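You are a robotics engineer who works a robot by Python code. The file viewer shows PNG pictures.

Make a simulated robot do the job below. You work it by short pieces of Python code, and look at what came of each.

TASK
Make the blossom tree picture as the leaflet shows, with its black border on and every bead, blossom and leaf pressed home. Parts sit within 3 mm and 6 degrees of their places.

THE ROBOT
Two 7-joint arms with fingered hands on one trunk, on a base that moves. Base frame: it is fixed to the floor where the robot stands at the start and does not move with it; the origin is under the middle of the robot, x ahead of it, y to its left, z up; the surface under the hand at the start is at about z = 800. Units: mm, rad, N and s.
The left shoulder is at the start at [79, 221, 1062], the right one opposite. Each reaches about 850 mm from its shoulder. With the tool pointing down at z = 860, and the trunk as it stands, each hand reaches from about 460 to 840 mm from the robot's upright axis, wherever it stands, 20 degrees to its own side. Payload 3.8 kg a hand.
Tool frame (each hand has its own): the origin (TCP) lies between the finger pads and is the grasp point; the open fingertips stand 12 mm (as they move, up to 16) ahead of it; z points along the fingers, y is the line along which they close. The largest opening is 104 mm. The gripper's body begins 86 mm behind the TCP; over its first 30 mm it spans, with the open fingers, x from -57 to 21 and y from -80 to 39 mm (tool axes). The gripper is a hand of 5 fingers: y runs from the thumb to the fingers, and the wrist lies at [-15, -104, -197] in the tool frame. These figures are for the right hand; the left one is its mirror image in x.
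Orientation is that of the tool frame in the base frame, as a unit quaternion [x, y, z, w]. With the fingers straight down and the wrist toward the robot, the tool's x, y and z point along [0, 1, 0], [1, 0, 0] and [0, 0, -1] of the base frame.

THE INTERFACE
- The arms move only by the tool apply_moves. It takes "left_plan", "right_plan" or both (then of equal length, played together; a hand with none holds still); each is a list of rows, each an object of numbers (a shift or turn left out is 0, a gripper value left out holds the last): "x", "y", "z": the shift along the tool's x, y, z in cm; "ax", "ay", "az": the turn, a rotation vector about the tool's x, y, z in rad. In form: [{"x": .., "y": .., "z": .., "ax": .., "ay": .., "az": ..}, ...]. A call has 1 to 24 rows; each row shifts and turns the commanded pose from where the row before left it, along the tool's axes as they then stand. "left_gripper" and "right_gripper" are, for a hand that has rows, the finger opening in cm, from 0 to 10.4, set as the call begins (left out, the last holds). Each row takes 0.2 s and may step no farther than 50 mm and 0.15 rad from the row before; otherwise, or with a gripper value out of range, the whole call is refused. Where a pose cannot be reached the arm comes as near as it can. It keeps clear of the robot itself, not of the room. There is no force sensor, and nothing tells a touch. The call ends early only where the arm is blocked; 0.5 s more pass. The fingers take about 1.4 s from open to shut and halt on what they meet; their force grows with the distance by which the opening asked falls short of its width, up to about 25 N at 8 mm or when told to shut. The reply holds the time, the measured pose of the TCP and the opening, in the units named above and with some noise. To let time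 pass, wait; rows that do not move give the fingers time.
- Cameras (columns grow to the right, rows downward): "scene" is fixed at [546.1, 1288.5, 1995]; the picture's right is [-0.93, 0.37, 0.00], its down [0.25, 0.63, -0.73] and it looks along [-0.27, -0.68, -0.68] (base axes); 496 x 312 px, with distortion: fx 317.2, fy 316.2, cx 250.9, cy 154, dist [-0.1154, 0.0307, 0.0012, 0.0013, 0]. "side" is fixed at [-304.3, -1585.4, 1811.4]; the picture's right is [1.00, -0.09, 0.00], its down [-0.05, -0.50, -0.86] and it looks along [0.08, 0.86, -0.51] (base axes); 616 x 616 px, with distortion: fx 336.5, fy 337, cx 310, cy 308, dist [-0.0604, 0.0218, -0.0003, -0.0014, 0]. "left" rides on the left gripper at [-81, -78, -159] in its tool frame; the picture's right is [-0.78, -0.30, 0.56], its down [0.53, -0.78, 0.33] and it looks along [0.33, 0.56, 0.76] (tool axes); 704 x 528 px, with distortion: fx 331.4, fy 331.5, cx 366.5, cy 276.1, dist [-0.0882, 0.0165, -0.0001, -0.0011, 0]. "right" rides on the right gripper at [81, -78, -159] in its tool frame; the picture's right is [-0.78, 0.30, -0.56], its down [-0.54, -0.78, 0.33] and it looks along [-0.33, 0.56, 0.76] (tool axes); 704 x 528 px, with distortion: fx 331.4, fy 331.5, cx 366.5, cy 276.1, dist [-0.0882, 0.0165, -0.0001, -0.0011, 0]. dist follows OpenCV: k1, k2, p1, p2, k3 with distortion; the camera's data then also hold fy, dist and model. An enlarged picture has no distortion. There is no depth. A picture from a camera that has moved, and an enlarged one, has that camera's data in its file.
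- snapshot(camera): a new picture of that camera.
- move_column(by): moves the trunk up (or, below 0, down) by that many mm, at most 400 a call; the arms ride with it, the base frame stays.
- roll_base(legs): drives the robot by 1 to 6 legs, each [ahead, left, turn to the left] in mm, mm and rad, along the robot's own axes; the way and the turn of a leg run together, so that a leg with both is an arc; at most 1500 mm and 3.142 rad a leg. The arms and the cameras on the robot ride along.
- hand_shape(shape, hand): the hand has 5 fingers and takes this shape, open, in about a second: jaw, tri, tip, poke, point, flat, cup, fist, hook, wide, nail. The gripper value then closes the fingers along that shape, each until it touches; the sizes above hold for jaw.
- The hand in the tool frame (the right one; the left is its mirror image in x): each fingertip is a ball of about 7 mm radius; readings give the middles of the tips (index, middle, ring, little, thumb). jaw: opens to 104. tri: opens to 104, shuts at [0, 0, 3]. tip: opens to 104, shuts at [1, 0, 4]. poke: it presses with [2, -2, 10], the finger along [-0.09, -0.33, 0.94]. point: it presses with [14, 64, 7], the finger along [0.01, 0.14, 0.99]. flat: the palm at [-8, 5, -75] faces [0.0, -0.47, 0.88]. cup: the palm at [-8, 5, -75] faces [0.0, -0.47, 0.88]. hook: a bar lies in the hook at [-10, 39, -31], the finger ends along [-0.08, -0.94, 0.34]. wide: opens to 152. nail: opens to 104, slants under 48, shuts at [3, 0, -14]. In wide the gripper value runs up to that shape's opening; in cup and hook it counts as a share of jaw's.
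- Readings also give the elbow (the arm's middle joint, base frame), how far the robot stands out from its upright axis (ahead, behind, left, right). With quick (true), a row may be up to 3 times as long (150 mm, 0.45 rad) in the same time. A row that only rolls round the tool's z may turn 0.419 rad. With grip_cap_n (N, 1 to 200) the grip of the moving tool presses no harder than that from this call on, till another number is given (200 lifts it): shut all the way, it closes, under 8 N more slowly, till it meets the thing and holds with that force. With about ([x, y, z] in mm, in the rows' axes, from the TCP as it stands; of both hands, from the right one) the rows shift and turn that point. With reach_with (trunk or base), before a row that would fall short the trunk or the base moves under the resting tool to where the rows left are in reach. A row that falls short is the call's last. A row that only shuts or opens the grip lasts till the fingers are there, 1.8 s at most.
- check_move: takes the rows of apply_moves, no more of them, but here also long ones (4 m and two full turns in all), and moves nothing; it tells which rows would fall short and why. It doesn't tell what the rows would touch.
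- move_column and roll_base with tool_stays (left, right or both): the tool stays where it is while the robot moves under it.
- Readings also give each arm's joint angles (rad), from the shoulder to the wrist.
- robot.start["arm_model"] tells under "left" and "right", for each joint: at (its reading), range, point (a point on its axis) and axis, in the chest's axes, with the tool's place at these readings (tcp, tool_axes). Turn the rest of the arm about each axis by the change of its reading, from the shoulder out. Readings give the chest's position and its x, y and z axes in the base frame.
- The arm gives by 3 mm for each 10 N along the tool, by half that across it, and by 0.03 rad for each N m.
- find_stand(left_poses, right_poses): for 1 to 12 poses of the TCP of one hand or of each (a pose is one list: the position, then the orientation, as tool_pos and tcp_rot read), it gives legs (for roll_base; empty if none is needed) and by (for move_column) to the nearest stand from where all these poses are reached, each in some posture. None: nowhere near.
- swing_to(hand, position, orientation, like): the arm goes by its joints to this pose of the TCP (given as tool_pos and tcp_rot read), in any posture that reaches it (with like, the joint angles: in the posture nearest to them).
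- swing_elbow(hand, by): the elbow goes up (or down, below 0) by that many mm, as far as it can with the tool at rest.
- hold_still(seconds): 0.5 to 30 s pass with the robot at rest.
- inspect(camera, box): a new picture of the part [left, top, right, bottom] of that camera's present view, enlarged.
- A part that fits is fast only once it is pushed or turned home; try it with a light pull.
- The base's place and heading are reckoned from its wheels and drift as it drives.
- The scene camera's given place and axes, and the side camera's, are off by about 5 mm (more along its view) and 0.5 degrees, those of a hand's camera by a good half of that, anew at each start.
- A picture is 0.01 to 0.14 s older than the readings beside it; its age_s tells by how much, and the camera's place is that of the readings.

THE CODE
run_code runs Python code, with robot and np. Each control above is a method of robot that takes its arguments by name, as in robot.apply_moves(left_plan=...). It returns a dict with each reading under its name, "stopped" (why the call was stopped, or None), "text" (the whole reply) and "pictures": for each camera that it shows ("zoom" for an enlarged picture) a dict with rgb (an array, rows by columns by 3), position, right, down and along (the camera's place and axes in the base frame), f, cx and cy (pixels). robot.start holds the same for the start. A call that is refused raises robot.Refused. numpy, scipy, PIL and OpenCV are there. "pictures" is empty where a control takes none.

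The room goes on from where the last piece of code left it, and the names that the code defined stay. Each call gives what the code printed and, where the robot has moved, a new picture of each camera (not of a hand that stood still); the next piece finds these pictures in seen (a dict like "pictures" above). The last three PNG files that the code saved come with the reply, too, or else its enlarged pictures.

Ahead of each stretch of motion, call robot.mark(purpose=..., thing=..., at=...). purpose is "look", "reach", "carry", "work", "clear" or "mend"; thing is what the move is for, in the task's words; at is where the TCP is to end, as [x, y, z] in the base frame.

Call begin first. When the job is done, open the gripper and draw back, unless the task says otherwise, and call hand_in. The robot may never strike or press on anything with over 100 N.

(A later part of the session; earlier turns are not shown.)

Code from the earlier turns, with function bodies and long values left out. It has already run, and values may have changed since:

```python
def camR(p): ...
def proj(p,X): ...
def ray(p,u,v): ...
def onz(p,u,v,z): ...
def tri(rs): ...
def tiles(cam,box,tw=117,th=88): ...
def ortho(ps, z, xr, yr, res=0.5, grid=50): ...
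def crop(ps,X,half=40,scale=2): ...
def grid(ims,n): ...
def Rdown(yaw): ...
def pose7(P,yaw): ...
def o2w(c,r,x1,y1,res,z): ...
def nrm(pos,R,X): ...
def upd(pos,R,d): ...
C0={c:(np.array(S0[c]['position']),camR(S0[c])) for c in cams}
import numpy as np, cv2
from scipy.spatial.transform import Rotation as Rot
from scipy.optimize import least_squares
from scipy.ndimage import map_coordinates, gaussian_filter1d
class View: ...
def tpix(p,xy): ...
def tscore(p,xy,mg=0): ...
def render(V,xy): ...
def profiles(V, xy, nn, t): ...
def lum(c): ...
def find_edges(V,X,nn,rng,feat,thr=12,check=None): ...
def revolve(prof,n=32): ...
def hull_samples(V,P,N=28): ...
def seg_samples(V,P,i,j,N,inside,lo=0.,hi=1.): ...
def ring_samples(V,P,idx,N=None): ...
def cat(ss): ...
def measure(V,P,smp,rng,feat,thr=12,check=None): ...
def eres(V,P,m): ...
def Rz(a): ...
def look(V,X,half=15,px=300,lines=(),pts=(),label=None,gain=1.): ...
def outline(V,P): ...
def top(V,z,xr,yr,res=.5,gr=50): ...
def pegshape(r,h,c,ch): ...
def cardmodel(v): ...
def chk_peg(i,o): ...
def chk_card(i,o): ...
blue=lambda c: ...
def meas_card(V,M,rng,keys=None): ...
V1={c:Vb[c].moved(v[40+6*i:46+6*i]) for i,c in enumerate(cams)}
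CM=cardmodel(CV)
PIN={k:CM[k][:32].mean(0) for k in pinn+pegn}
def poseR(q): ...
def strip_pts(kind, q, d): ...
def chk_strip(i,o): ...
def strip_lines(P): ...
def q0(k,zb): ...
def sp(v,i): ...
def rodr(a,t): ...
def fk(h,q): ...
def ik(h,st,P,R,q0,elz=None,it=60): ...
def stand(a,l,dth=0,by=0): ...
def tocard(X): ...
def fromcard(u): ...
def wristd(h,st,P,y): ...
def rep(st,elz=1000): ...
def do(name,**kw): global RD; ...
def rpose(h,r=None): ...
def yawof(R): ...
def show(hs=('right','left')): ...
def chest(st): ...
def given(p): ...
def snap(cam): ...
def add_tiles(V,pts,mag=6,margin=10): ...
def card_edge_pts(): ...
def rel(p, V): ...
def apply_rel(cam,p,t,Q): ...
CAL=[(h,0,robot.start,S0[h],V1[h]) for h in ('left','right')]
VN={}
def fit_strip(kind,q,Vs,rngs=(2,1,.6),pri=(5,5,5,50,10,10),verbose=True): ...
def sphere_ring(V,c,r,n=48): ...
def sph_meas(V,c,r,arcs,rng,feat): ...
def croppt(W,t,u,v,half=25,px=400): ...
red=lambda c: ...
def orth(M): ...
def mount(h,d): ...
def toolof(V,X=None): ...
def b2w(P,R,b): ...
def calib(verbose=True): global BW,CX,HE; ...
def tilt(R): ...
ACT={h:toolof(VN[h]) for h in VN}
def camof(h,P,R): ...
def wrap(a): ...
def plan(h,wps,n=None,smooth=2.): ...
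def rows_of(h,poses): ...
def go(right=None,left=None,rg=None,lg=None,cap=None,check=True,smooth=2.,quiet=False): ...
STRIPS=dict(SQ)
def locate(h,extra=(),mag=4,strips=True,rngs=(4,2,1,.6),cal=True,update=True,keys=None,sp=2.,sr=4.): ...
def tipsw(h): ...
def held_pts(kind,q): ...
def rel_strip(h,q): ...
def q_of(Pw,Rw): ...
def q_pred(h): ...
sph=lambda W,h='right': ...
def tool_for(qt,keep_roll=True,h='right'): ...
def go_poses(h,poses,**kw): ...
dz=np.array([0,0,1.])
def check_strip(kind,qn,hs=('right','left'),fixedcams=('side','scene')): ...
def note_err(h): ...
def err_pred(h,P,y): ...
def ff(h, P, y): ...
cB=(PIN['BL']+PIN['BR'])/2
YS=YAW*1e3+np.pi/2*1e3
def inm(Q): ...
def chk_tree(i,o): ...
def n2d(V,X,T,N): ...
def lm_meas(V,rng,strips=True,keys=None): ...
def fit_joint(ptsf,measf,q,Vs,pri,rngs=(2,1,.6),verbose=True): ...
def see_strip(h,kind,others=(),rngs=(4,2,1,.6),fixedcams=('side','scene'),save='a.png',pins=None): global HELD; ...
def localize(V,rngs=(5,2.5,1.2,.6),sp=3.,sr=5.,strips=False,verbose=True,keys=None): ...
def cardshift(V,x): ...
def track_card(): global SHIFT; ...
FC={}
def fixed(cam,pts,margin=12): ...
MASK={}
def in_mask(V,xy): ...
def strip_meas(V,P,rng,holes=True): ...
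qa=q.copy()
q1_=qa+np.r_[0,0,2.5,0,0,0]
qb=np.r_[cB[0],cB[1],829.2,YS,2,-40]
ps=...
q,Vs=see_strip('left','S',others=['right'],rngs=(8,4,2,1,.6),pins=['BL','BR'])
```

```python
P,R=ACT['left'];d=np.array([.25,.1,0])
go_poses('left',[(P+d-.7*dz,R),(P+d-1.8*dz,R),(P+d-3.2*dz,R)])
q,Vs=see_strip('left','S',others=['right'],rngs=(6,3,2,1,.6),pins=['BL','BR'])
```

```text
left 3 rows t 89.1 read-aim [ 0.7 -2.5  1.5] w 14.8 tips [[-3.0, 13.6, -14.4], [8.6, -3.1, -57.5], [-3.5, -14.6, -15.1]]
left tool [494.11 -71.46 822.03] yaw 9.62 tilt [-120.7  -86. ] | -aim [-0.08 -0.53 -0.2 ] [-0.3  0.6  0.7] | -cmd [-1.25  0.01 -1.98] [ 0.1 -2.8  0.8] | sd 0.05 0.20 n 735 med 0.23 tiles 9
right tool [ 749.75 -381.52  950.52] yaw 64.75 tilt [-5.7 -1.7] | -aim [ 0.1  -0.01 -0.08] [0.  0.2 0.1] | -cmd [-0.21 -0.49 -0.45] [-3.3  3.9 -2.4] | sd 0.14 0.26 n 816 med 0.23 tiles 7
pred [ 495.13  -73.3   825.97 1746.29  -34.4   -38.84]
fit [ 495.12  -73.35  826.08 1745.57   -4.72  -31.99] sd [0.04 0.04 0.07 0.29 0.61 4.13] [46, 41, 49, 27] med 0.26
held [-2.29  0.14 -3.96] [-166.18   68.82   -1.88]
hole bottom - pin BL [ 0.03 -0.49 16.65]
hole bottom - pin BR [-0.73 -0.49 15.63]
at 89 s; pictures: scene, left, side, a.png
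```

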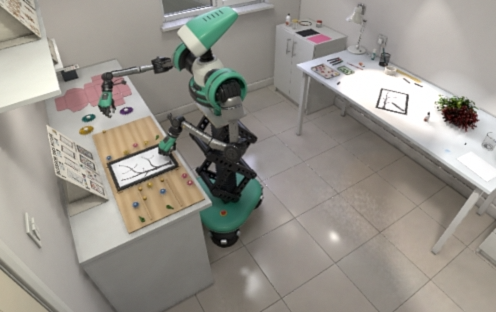

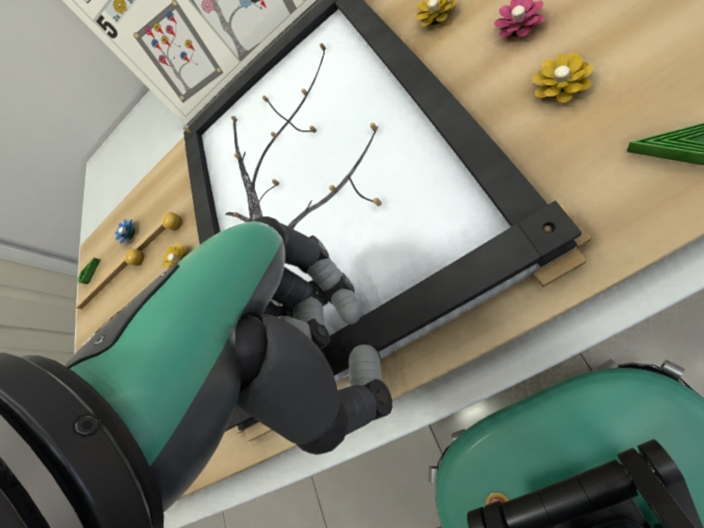

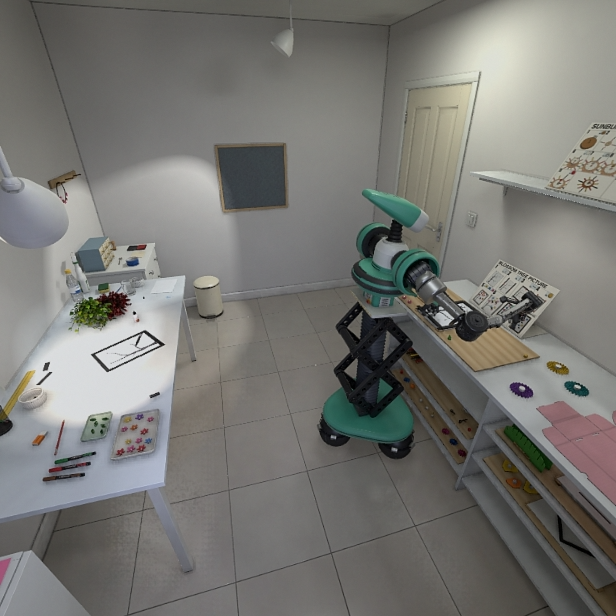

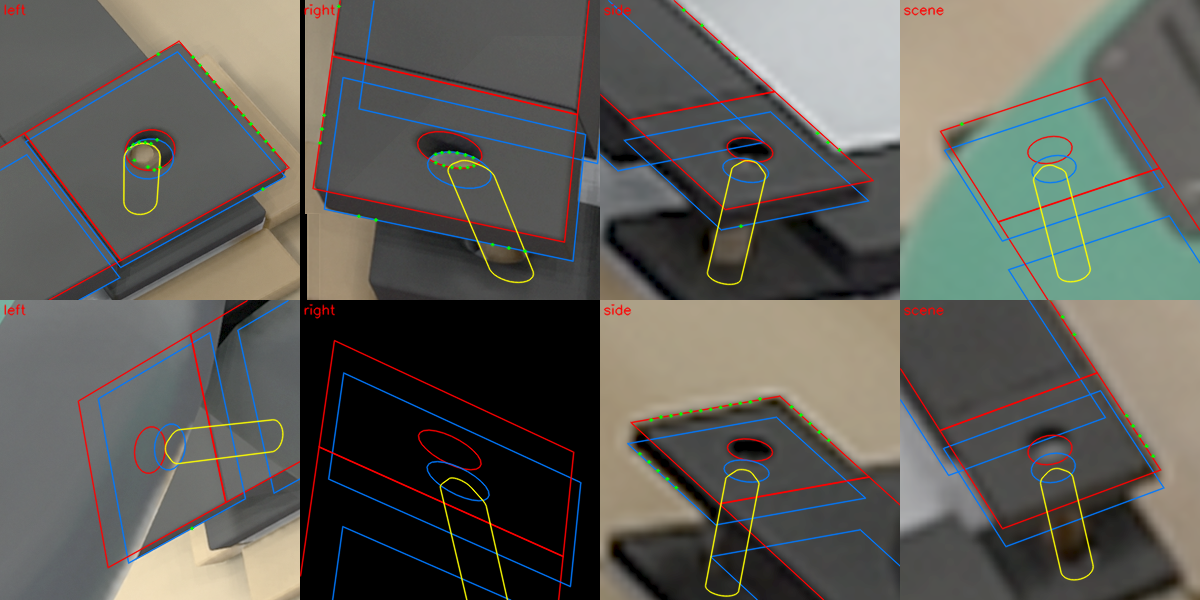

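```python
P,R=ACT['left'];d=np.array([.35,.35,0]);R2=Rz(.002)@R
go_poses('left',[(P+d-.3*dz,R2),(P+d-1.3*dz,R2),(P+d-2.6*dz,R2)])
q,Vs=see_strip('left','S',others=['right'],rngs=(6,3,2,1,.6),pins=['BL','BR'])
```

```text
left 3 rows t 90.1 read-aim [ 1.3 -1.2 -0.2] w 14.8 tips [[-3.0, 13.6, -14.4], [8.6, -3.1, -57.5], [-3.5, -14.6, -15.1]]
left tool [494.65 -71.64 818.77] yaw 9.64 tilt [-120.3  -86.4] | -aim [ 0.21 -0.52 -0.67] [-0.4 -0.3 -1.5] | -cmd [-1.05 -0.52 -2.64] [-0.2 -3.1 -0.8] | sd 0.05 0.20 n 743 med 0.28 tiles 9
right tool [ 749.71 -381.49  950.56] yaw 64.75 tilt [-5.7 -1.7] | -aim [-0.04  0.04  0.04] [-0.  0. -0.] | -cmd [-0.26 -0.46 -0.42] [-3.3  3.9 -2.4] | sd 0.14 0.25 n 804 med 0.24 tiles 7
pred [ 495.67  -73.52  822.82 1746.1    -4.24  -32.21]
fit [ 495.63  -73.29  822.76 1743.59  -13.6   -23.04] sd [0.05 0.05 0.09 0.36 0.74 6.33] [46, 30, 44, 26] med 0.19
held [-2.06  0.14 -3.92] [-156.94   78.34   -0.36]
hole bottom - pin BL [ 0.8  -0.44 14.28]
hole bottom - pin BR [-0.37 -0.5  11.34]
at 90 s; pictures: scene, left, side, a.png
```

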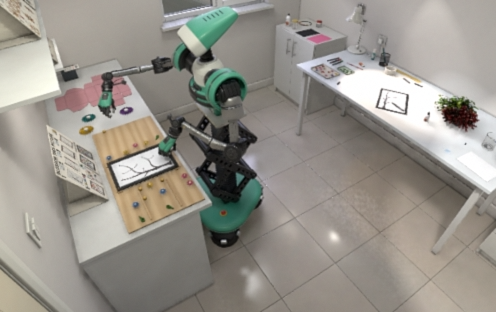

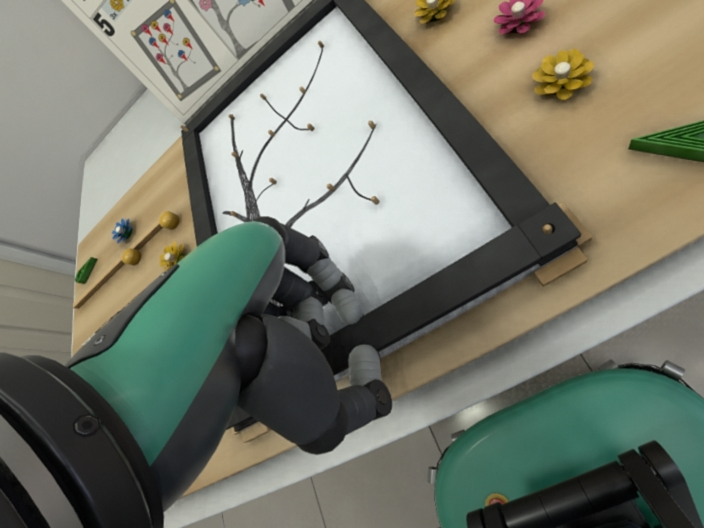

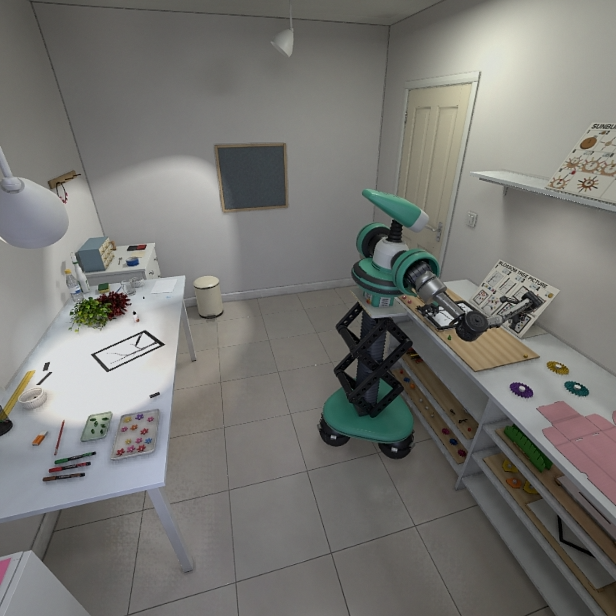

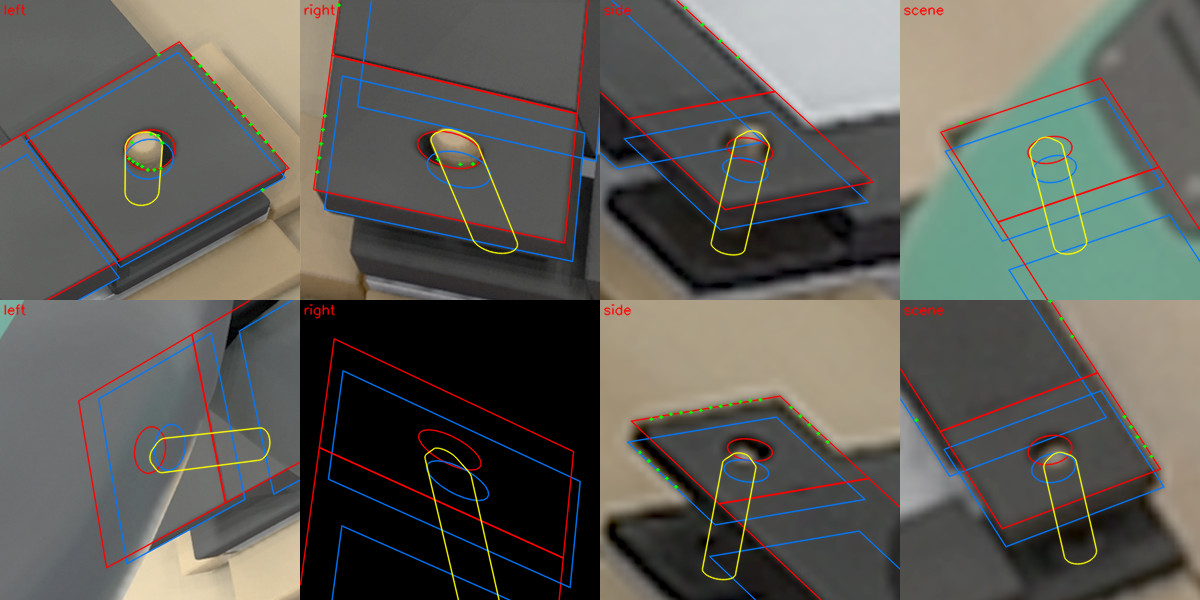

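```python
robot.mark(purpose='carry',thing='second short border strip',at=[495,-71,812])
P,R=ACT['left'];d=np.array([-.2,.4,0])
go_poses('left',[(P+d-1.5*dz,R),(P+d-3.7*dz,R),(P+d-5.8*dz,R),(P+d-7*dz,R)])
robot.mark(purpose='clear',thing='second short border strip',at=[495,-71,860])
go(left=[],lg=29)
locate('left',cal=False);locate('right',cal=False)
q=check_strip('S',np.r_[cB[:2],814.8,YS,0,0],hs=('left','right'))
```

```text
left 4 rows t 91.0 read-aim [-0.1 -0.7  0.5] w 14.8 tips [[-3.0, 13.6, -14.4], [8.6, -3.1, -57.5], [-3.5, -14.6, -15.1]]
left 1 rows t 92.5 read-aim [1.1 0.4 0.5] w 28.4 elbow [182.8, 170.2, 948.5] tips [[-2.2, 20.4, -13.0], [9.1, -4.6, -47.3], [-2.0, -21.9, -15.3]]
left tool [494.62 -71.17 811.88] yaw 9.67 tilt [-120.1  -85.9] | -aim [0.15 0.07 0.11] [ 0.7 -0.2  0.5] | -cmd [-0.87 -0.45 -2.53] [ 0.4 -3.3 -0.3] | sd 0.05 0.19 n 770 med 0.25 tiles 7
right tool [ 750.26 -381.48  950.72] yaw 64.81 tilt [-5.6 -2.2] | -aim [0.55 0.01 0.16] [-0.5 -0.1  1. ] | -cmd [ 0.29 -0.45 -0.25] [-3.8  3.8 -1.5] | sd 0.14 0.26 n 827 med 0.25 tiles 5
strip [ 494.86  -72.95  814.73 1748.28   -0.39    9.74] sd [0.03 0.02 0.05 0.32 0.69 7.6 ] [44, 39, 26, 30] med 0.33
hole bottom - pin BL [-0.33 -0.1   4.83]
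hole bottom - pin BR [-0.53  0.01  4.74]
at 93 s; pictures: scene, left, side, a.png
```

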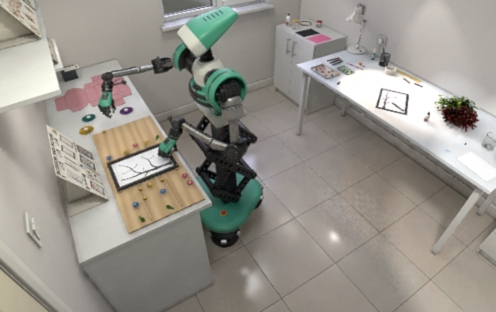

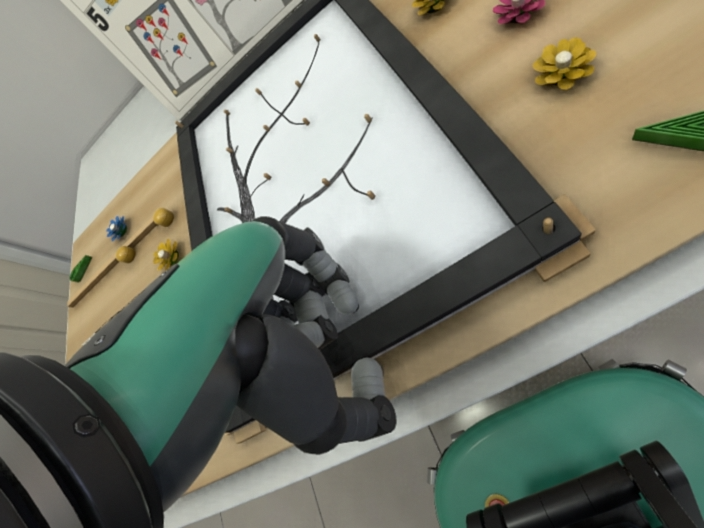

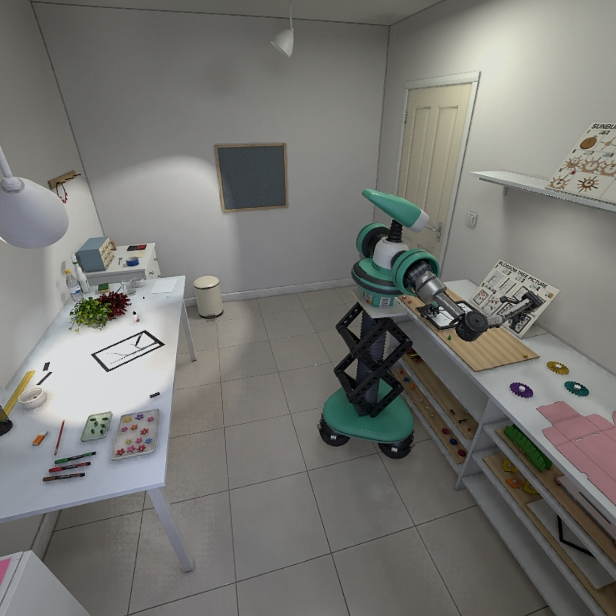

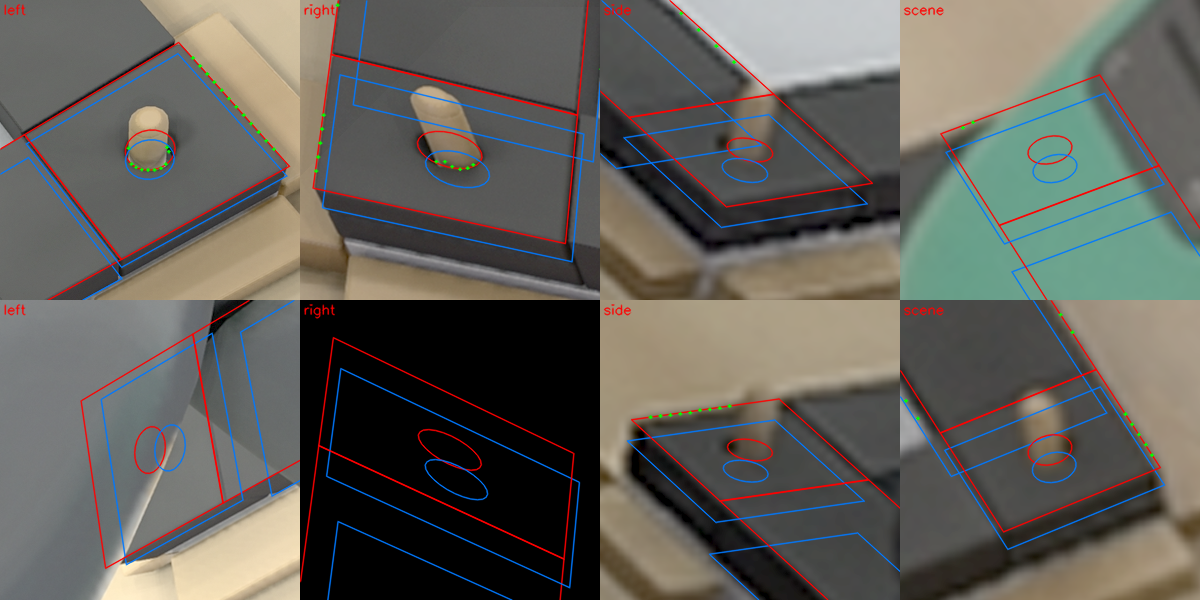

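```python
STRIPS['S2']=np.r_[q[:4],0,0]
ratio=lambda c:150*(c[...,2]+8)/(c[...,0]+8)
def chk_bead(i,o): return i[2]<.52*i[0] and i[1]>.6*i[0] and i[0]>35
def place(P,q):
    # q: x,y,z,(tilt about x, about y in mrad),(yaw mrad)
    R=np.eye(3)
    if len(q)>5: R=Rz(q[5]*1e-3)
    if len(q)>3: R=Rot.from_rotvec([q[3]*1e-3,q[4]*1e-3,0]).as_matrix()@R
    return P@R.T+q[:3]
def bead_meas(V,P,rng): return measure(V,P,hull_samples(V,P,64),rng,ratio,8,chk_bead)
BEAD={'b1':np.array([566.5,105.,808.4]),'b2':np.array([677.5,123.8,808.4]),'b3':np.array([665.5,192.,808.4]),'b4':np.array([843.,-443,808.4])}
b4=tri([V1['side'].ray(nrm(*C0['side'],o2w(1050,88,920,400,.8,810))),V1['scene'].ray(nrm(*C0['scene'],o2w(1026,110,920,400,.8,810)))]);print(b4);BEAD['b4'][:2]=b4[0][:2]
VB=[V1['left'],V1['right'],V1['side'],V1['scene']]+[c[4] for c in CAL[4:8]]+[c[4] for c in CAL[8:10]]
print([(W.cam,W.pos.round(0)) for W in VB])
def bprof(s): return [(s[0],0),(s[1],2.5),(s[2],5.5),(s[3],8.5),(s[4],s[7]-3),(s[5],s[7]-1.4),(s[6],s[7]-.4),(.5,s[7])]
s0=np.array([8.5,9,9,9,8,6,3.5,14.]);x=np.r_[s0,np.concatenate([BEAD[k][:2] for k in BEAD])]
bp=lambda x,i:revolve(bprof(x[:8]),40)+np.r_[x[8+2*i:10+2*i],808.4]
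for rng in (3,2,1,.7):
    MS={(j,i):bead_meas(W,bp(x,i),rng) for j,W in enumerate(VB) for i in range(4) if W.depth(bp(x,i)).min()>50}
    s=least_squares(lambda x:np.concatenate([(x[:8]-s0)]+[eres(VB[j],bp(x,i),m)*.5 for (j,i),m in MS.items()]),x,loss='soft_l1');x=s.x
print(x,{k:len(m[0]) for k,m in MS.items() if len(m[0])})
ims=[look(VB[j],bp(x,i).mean(0),14,240,[(outline(VB[j],bp(x,i)),(255,0,0))],[(m[4],(0,255,0))],'%d %d'%(j,i)) for (j,i),m in MS.items() if len(m[0])>20]
grid(ims[:20],5).save('a.png')
```

```text
(array([ 837.47, -442.67,  815.17]), [0.2819351331191503, 0.2819351331188728])
[('left', array([ 432.,  105., 1247.])), ('right', array([ 401., -136., 1270.])), ('side', array([ -307., -1587.,  1808.])), ('scene', array([ 547., 1288., 1995.])), ('right', array([ 621., -396., 1124.])), ('left', array([ 594.,   31., 1398.])), ('right', array([ 627., -396., 1009.])), ('left', array([ 533.,  187., 1117.])), ('right', array([ 628., -399.,  988.])), ('right', array([ 628., -398.,  989.]))]
[   7.64    9.14    8.66    8.9     8.76    7.9     3.5    14.15  567.22  104.36  683.    124.2   669.84  192.92  837.3  -444.22] {(0, 0): 60, (0, 1): 62, (0, 2): 63, (1, 0): 60, (1, 1): 62, (1, 2): 62, (1, 3): 1, (2, 1): 40, (2, 2): 12, (2, 3): 52, (3, 0): 48, (3, 1): 45, (3, 2): 32, (3, 3): 51, (4, 0): 44, (4, 1): 50, (4, 2): 38, (4, 3): 62, (5, 0): 64, (5, 1): 62, (5, 2): 63, (6, 1): 24, (6, 3): 28, (7, 0): 58, (7, 1): 62, (7, 2): 59, (8, 3): 25, (9, 3): 36}
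at 93 s; pictures: a.png
```

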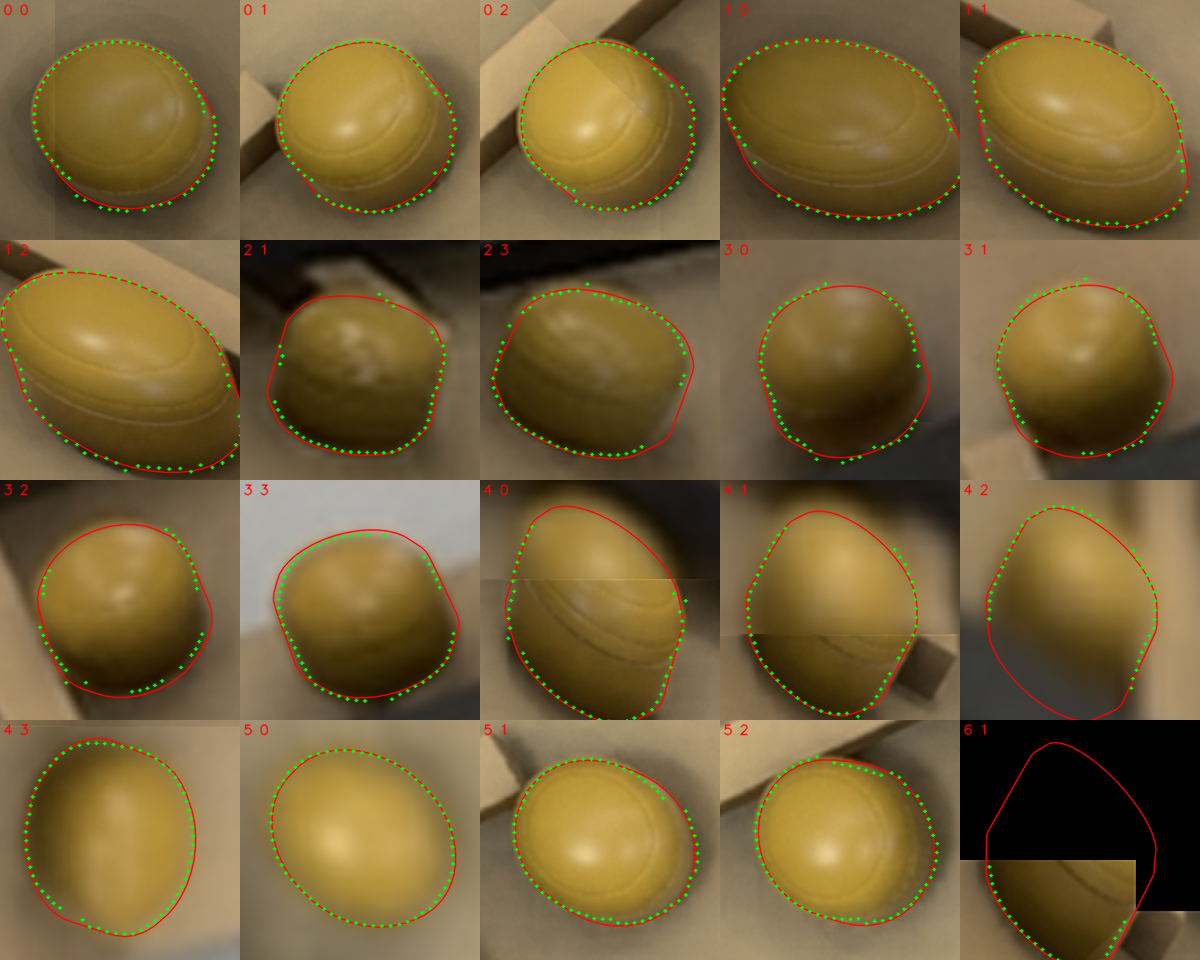

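```python
for i,k in enumerate(BEAD): BEAD[k][:2]=x[8+2*i:10+2*i]
BP=revolve([(7.9,0),(8.7,1),(9,2.5),(9,8.5),(8.7,10.8),(7.6,12.6),(5.5,13.6),(2.5,14.1)],40)
cv2.fillPoly(MASK['left'],[np.array([(322,228),(388,283),(388,315),(404,365),(402,400),(330,400)],np.int32)],1)
cv2.fillPoly(MASK['right'],[np.array([(411,218),(343,283),(343,315),(326,355),(328,400),(400,400)],np.int32)],1)
def refine(V,P,m,half=.45):
    a,b,w,nn,xy,wt=m
    if len(a)==0 or V.cam in('side','scene'): return m
    dep=V.depth(P[a]);t=np.arange(-1.2,1.201,.04);pr,ff_=profiles(V,xy,nn/dep[:,None],t);xy=xy.copy()
    for i in range(len(a)):
        if ff_[i]==0: continue
        d=pr[i,-12:].mean(0)-pr[i,:12].mean(0);dl=d.mean()
        if abs(dl)<14: continue
        sg=max(.9*dep[i]/ff_[i],.1)/.04;g=gaussian_filter1d(pr[i].mean(-1)*np.sign(dl),sg,order=1,mode='nearest')
        j=np.argmax(np.where(np.abs(t)<=half,g,-1e9))
        if abs(t[j])<half-.05: xy[i]+=nn[i]/dep[i]*t[j]
    return (a,b,w,nn,xy,wt)
def bead_meas(V,P,rng):
    m=refine(V,P,measure(V,P,hull_samples(V,P,64),rng,ratio,8,chk_bead));return m[:5]+(np.minimum(m[5],V.depth(P[m[0]])/(.2 if V.cam in('left','right') else .6)),)
P,R=ACT['left'];B=BEAD['b1']
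robot.mark(purpose='reach',thing='first bead',at=[567,104,820])
go(left=[(np.r_[P[:2],856],yawof(R),14),(np.r_[B[:2],856],-80,30)])
do('hand_shape',shape='tip',hand='left')
go(left=[(np.r_[B[:2],840],-80,6)],lg=30)
Vl=locate('left',[B+[0,0,7]]);note_err('left')
qb,ms,Vs=fit_joint(lambda q:place(BP,q),bead_meas,B,[Vl]+[fixed(c,[B]) for c in FC],(2,2,.05));print(B)
grid([look(W,qb+[0,0,10],30,400,[(outline(W,place(BP,qb)),(255,0,0))]+sph(W,'left'),[(m[4],(0,255,0))]) for W,m in zip(Vs,ms)],3).save('a.png')
```

```text
left 17 rows t 96.4 read-aim [0.9 0.8 0.8] w 28.5 elbow [245.6, 304.3, 1059.4] tips [[-2.2, 20.4, -13.0], [9.1, -4.6, -47.3], [-2.0, -21.9, -15.3]]
left 5 rows t 98.9 read-aim [ 1.4 -0.8  0.6] w 31.8 elbow [243.1, 301.6, 1052.9] tips [[-0.1, 20.8, 4.2], [8.8, -3.9, -47.6], [-0.1, -24.9, 3.3]]
left tool [568.64 105.44 840.03] yaw -79.85 tilt [-0.7  3.7] | -aim [1.41 1.07 0.03] [3.7 0.7 2.7] | -cmd [ 0.5   0.59 -2.2 ] [ 4.1 -2.7  2.4] | sd 0.10 0.30 n 456 med 0.24 tiles 6
fit [567.12 104.2  808.42] sd [0.12 0.08 0.05] [59, 0, 16] med 0.58
[567.22 104.36 808.4 ]
at 99 s; pictures: scene, left, side, a.png
```

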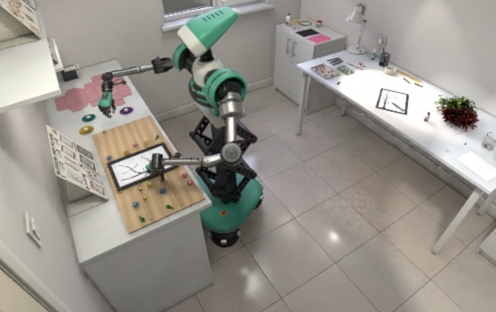

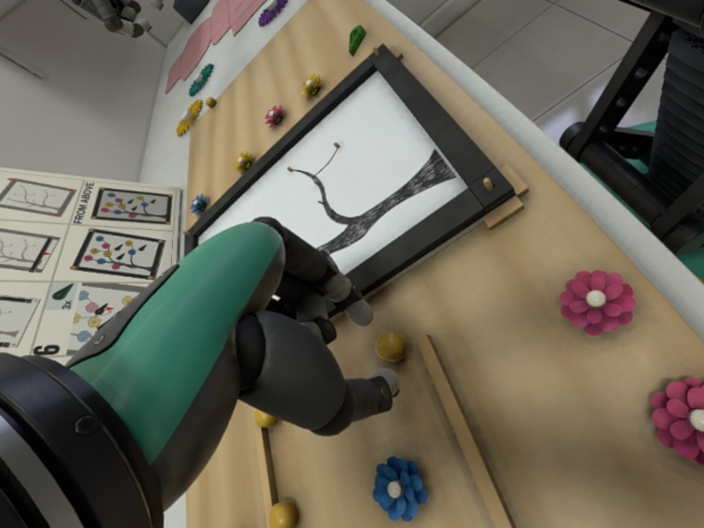

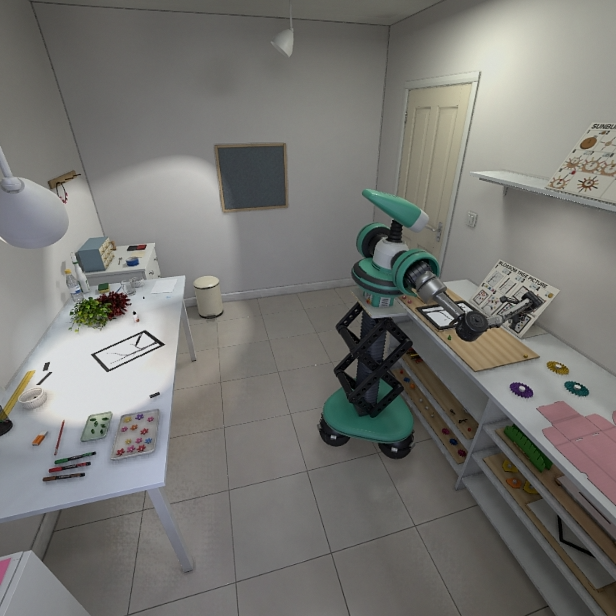

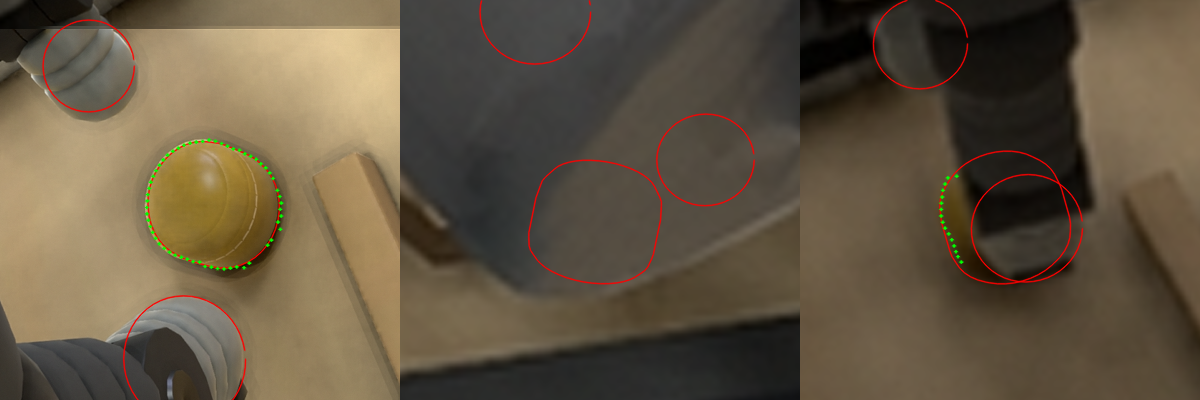

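```python
G=np.r_[qb[:2],0]-Rdown(-80)@[-.3,-1.2,0];G[2]=820.5
go(left=[(G+[0,0,10],-80,5),(G,-80,5)])
go(left=[],lg=0,cap=6)
Vl=locate('left',[qb+[0,0,7]],cal=False)
q2,ms,Vs=fit_joint(lambda q:place(BP,q),bead_meas,qb,[Vl]+[fixed(c,[B]) for c in FC],(2,2,.05))
print(ACT['left'][1].T@(q2-ACT['left'][0]))
grid([look(W,q2+[0,0,7],22,400,[(outline(W,place(BP,q2)),(255,0,0))]+sph(W,'left'),[(m[4],(0,255,0))],gain=1.4) for W,m in zip(Vs,ms)]+[look(W,q2+[0,0,7],22,400,gain=1.4) for W in Vs],3).save('a.png')
```

```text
left 6 rows t 100.5 read-aim [-1.6 -0.8  1. ] w 30.0 elbow [243.7, 297.8, 1048.6] tips [[-1.2, 21.8, 3.7], [9.0, -3.9, -46.4], [-0.4, -23.3, 2.9]]
left 1 rows t 102.0 read-aim [-1.8 -0.8  1. ] w 12.6 elbow [243.7, 297.8, 1048.6] tips [[-1.6, 11.8, 4.4], [9.4, -2.3, -51.4], [-0.1, -15.3, 2.9]]
left tool [566.35 103.08 820.87] yaw -80.12 tilt [ 3.1 -3.1] | -aim [-1.27  0.01  0.37] [-3.1 -3.1 -2.2] | -cmd [-0.71  0.68 -1.84] [ 1.  -5.8  0.2] | sd 0.08 0.24 n 534 med 0.23 tiles 6
fit [567.41 104.78 808.44] sd [0.14 0.11 0.05] [30, 0, 15] med 0.95
[ 1.3  -1.53 12.43]
at 102 s; pictures: scene, left, side, a.png
```

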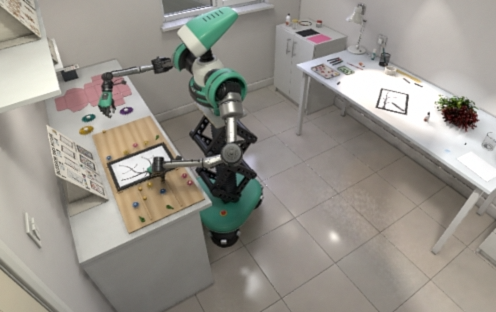

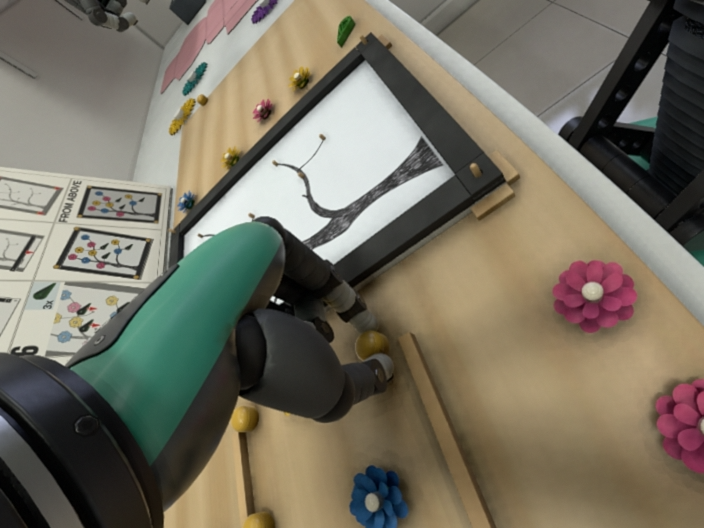

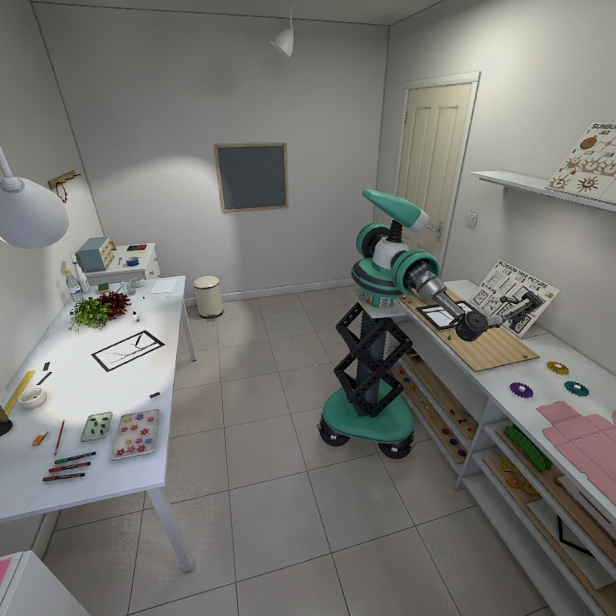

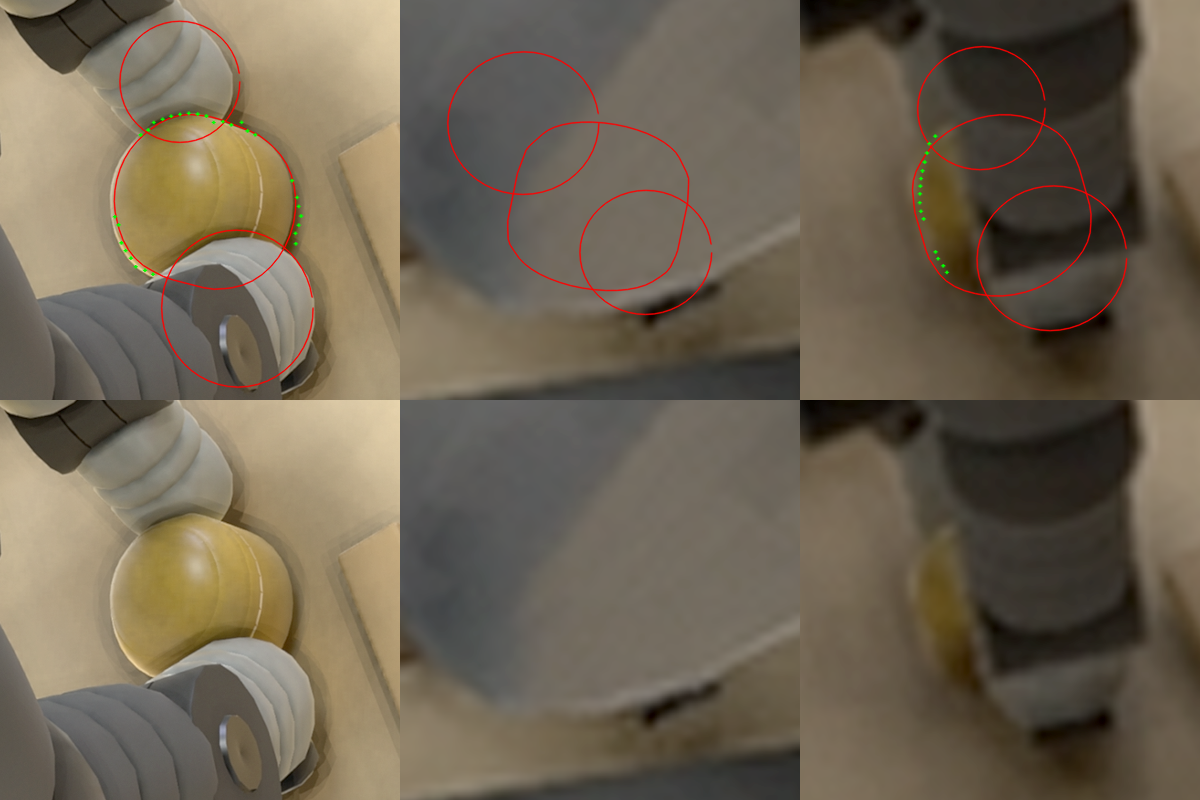

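```python
def relp(h,q):
    P,R=ACT[h];Rw=np.eye(3)
    if len(q)>5: Rw=Rz(q[5]*1e-3)
    if len(q)>3: Rw=Rot.from_rotvec([q[3]*1e-3,q[4]*1e-3,0]).as_matrix()@Rw
    return R.T@(q[:3]-P),R.T@Rw
def predp(h,n=5):
    P,R=ACT[h];Rw=R@HP[h][1];z=Rw[:,2];ax=np.cross([0,0,1],z);s=np.linalg.norm(ax);rv=ax/max(s,1e-9)*np.arcsin(min(s,1))
    Q=Rot.from_rotvec(rv).as_matrix().T@Rw
    return np.r_[P+R@HP[h][0],rv[:2]*1e3,np.arctan2(Q[1,0],Q[0,0])*1e3][:n]
HP={}
def see_part(h,model,meas,others=(),fixedcams=('side','scene'),pri=(2,2,.7,25,25),rngs=(3,1.5,.8),pin=None,half=20,zc=7,update=True,extra=()):
    n=len(pri);V=locate(h,[predp(h,n)[:3]+[0,0,zc]]+list(extra),cal=False);qp=predp(h,n);X=qp[:3]+[0,0,zc];Vs=[V]
    for o in others: Vs.append(locate(o,[X],cal=False))
    Vs+=[fixed(c,[X]) for c in fixedcams]
    print('pred',qp)
    q,ms,Vs=fit_joint(lambda q:place(model,q),meas,qp,Vs,pri,rngs);ACT[h]=toolof(Vs[0])
    if update: HP[h]=relp(h,q)
    print('in hand',relp(h,q)[0],*(('| part - pin',pin,(q[:3]-PIN[pin]).round(2)) if pin else ()))
    ex=lambda W:[(outline(W,CM[pin]),(0,200,255))] if pin else []
    ims=[look(W,q[:3]+[0,0,zc],half,300,[(outline(W,place(model,q)),(255,0,0))]+ex(W),[(m[4],(0,255,0))],W.cam,gain=1.4) for W,m in zip(Vs,ms)]+[look(W,q[:3]+[0,0,zc],half,300,gain=1.4) for W in Vs]
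    grid(ims,len(Vs)).save('a.png');return q,Vs
HP['left']=relp('left',q2)
robot.mark(purpose='carry',thing='first bead',at=[476,33,835])
P,R=ACT['left'];go(left=[(P+[0,0,12],R,6)])
q,Vs=see_part('left',BP,bead_meas)
```

```text
left 4 rows t 103.4 read-aim [ 1.1 -1.9  1.6] w 12.6 elbow [241.3, 298.1, 1048.6] tips [[-1.6, 11.8, 4.4], [8.8, -2.3, -58.3], [-0.1, -15.3, 2.9]]
left tool [567.33 102.3  833.1 ] yaw -80.16 tilt [ 3.6 -3.4] | -aim [ 0.98 -0.78  0.23] [-0.3 -0.5 -0.6] | -cmd [ 0.2  -0.11 -1.61] [ 0.7 -6.3 -0.4] | sd 0.10 0.29 n 458 med 0.21 tiles 6
pred [568.4  103.99 820.67  -0.29  -0.5 ]
fit [568.1  104.13 821.75  -7.87   4.02] sd [ 0.2   0.21  0.33 20.69 21.39] [36, 0, 21] med 0.51
in hand [ 1.08 -1.75 11.23]
at 103 s; pictures: scene, left, side, a.png
```

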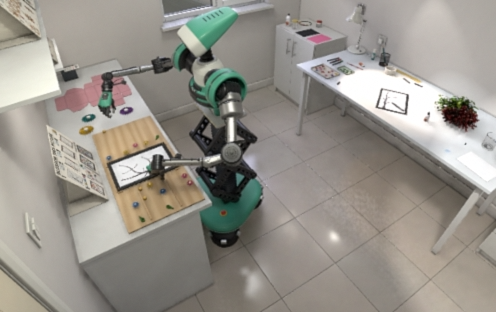

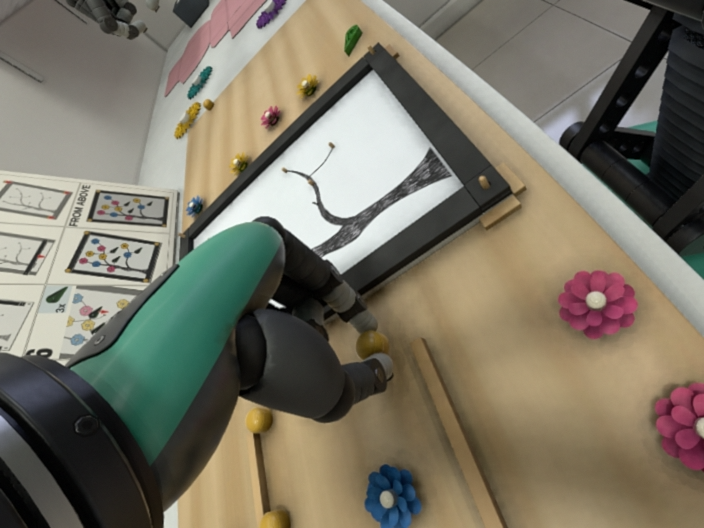

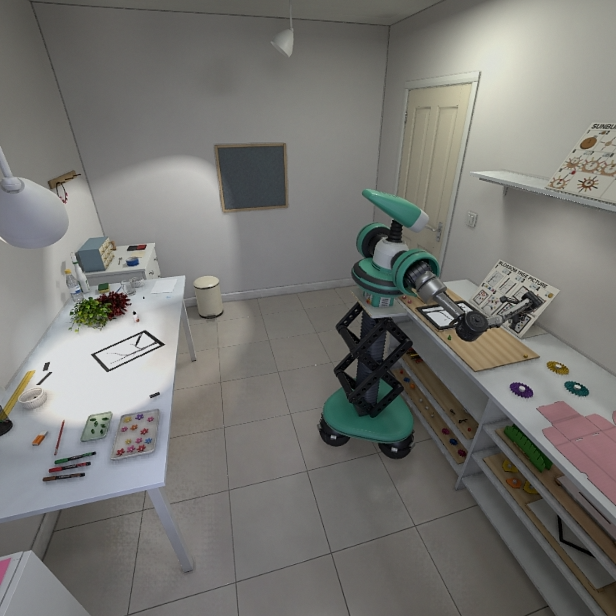

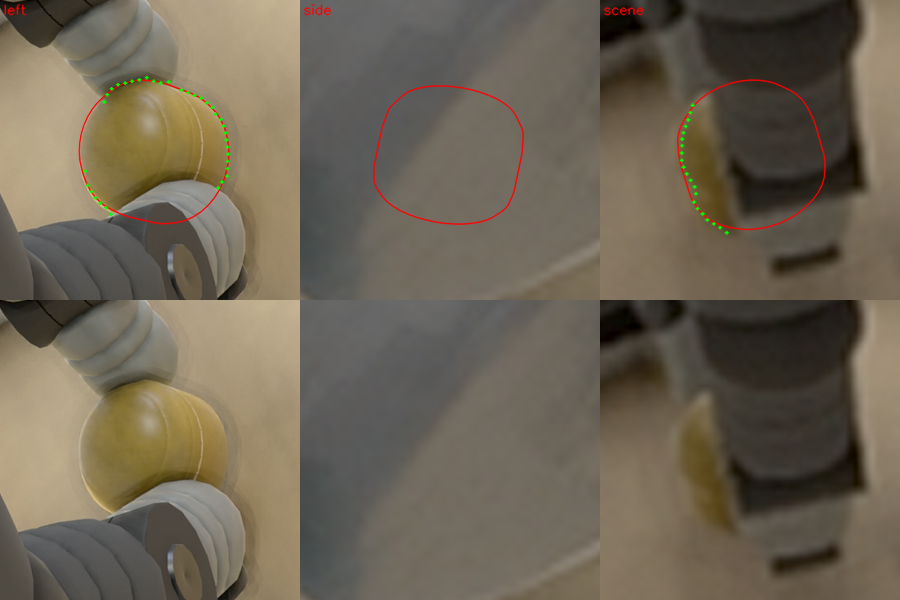

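```python
def chk_bead(i,o): return i[2]<.58*i[0] and i[1]>.6*i[0] and i[0]>35 and i[2]/i[0]<o[2]/(o[0]+1)-.06
def bead_meas(V,P,rng):
    a,b,w,nn=hull_samples(V,P,64);X=P[a]*(1-w)+P[b]*w
    z0=P[:,2].min();k=np.ones(len(a),bool)
    if z0<809.5 or (ONPIN and z0<823.5): k=X[:,2]>z0+2.2
    m=refine(V,P,measure(V,P,(a[k],b[k],w[k],nn[k]),rng,ratio,8,chk_bead));return m[:5]+(np.minimum(m[5],V.depth(P[m[0]])/(.2 if V.cam in('left','right') else .9)),)
ONPIN=False
Vh=CAL[-1][4];Vu=VN['left']
def bprof(s): return [(s[0],0),(s[1],1),(s[2],2.8),(s[3],5.5),(s[4],8.5),(s[5],10.8),(s[6],12.6),(s[7],13.6),(2.5,14.1)]
s0=np.array([7.2,8.2,8.9,9,9,8.7,7.6,5.5]);x=np.r_[s0,567.2,104.3,568.4,104.0]
VV=[(Vh,0,808.4),(V1['left'],0,808.4),(V1['right'],0,808.4),(Vu,1,820.67)]
bp=lambda x,i,z:revolve(bprof(x[:8]),40)+np.r_[x[8+2*i:10+2*i],z]
for rng in (1.5,1,.7):
    MS=[bead_meas(W,bp(x,i,z),rng) for W,i,z in VV]
    s=least_squares(lambda x:np.concatenate([(x[:8]-s0)*3]+[eres(W,bp(x,i,z),m) for (W,i,z),m in zip(VV,MS)]),x,loss='soft_l1');x=s.x
print(x);BP=revolve(bprof(x[:8]),40)
grid([look(W,bp(x,i,z).mean(0),14,330,[(outline(W,bp(x,i,z)),(255,0,0))],[(m[4],(0,255,0))],gain=1.4) for (W,i,z),m in zip(VV,MS)],4).save('b.png')
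ACT['left']=toolof(Vu);HP['left']=relp('left',np.r_[x[10:12],820.67]);print(HP['left'][0])
def tool_forp(h,X,yaw=None):
    # tool pose that puts the held part upright at X
    R=Rdown(yaw);z=R@HP[h][1][:,2];ax=np.cross(z,[0,0,1]);R=Rot.from_rotvec(ax).as_matrix()@R
    return np.asarray(X,float)-R@HP[h][0],R
Pt,Rt=tool_forp('left',PIN['BL']+[0,0,20.5],-80);P,R=ACT['left']
go(left=[(np.r_[P[:2],853],-80,12),(np.r_[Pt[:2],853],-80,22),(Pt,Rt,6)])
q,Vs=see_part('left',BP,bead_meas,pin='BL',pri=(2,2,.3,15,15));note_err('left')
```

```text
[  7.2    8.35   9.27   9.     8.76   8.92   7.92   5.5  567.21 104.32 568.57 104.07]
[ 1.48 -1.58 12.43]
left 10 rows t 105.7 read-aim [-0.7 -0.3  0.7] w 11.3 elbow [193.2, 317.9, 1061.4] tips [[-1.1, 12.6, 4.6], [9.4, -3.5, -53.8], [-1.2, -17.2, 2.6]]
left tool [474.59  32.25 847.17] yaw -80.15 tilt [ 3.6 -4.4] | -aim [-0.35  0.57 -0.15] [-1.1  0.  -2.6] | -cmd [-0.27  0.48 -2.39] [-0.3 -6.3 -3. ] | sd 0.58 1.48 n 78 med 0.11 tiles 7
pred [475.82  34.   834.75  -1.06   0.03]
fit [475.2   34.25 834.98   7.75  -7.33] sd [ 0.17  0.16  0.18 13.74 14.14] [28, 31, 20] med 0.30
in hand [ 0.8  -2.1  11.77] | part - pin BL [-0.96  0.8  20.58]
at 106 s; pictures: scene, left, side, b.png, a.png
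```

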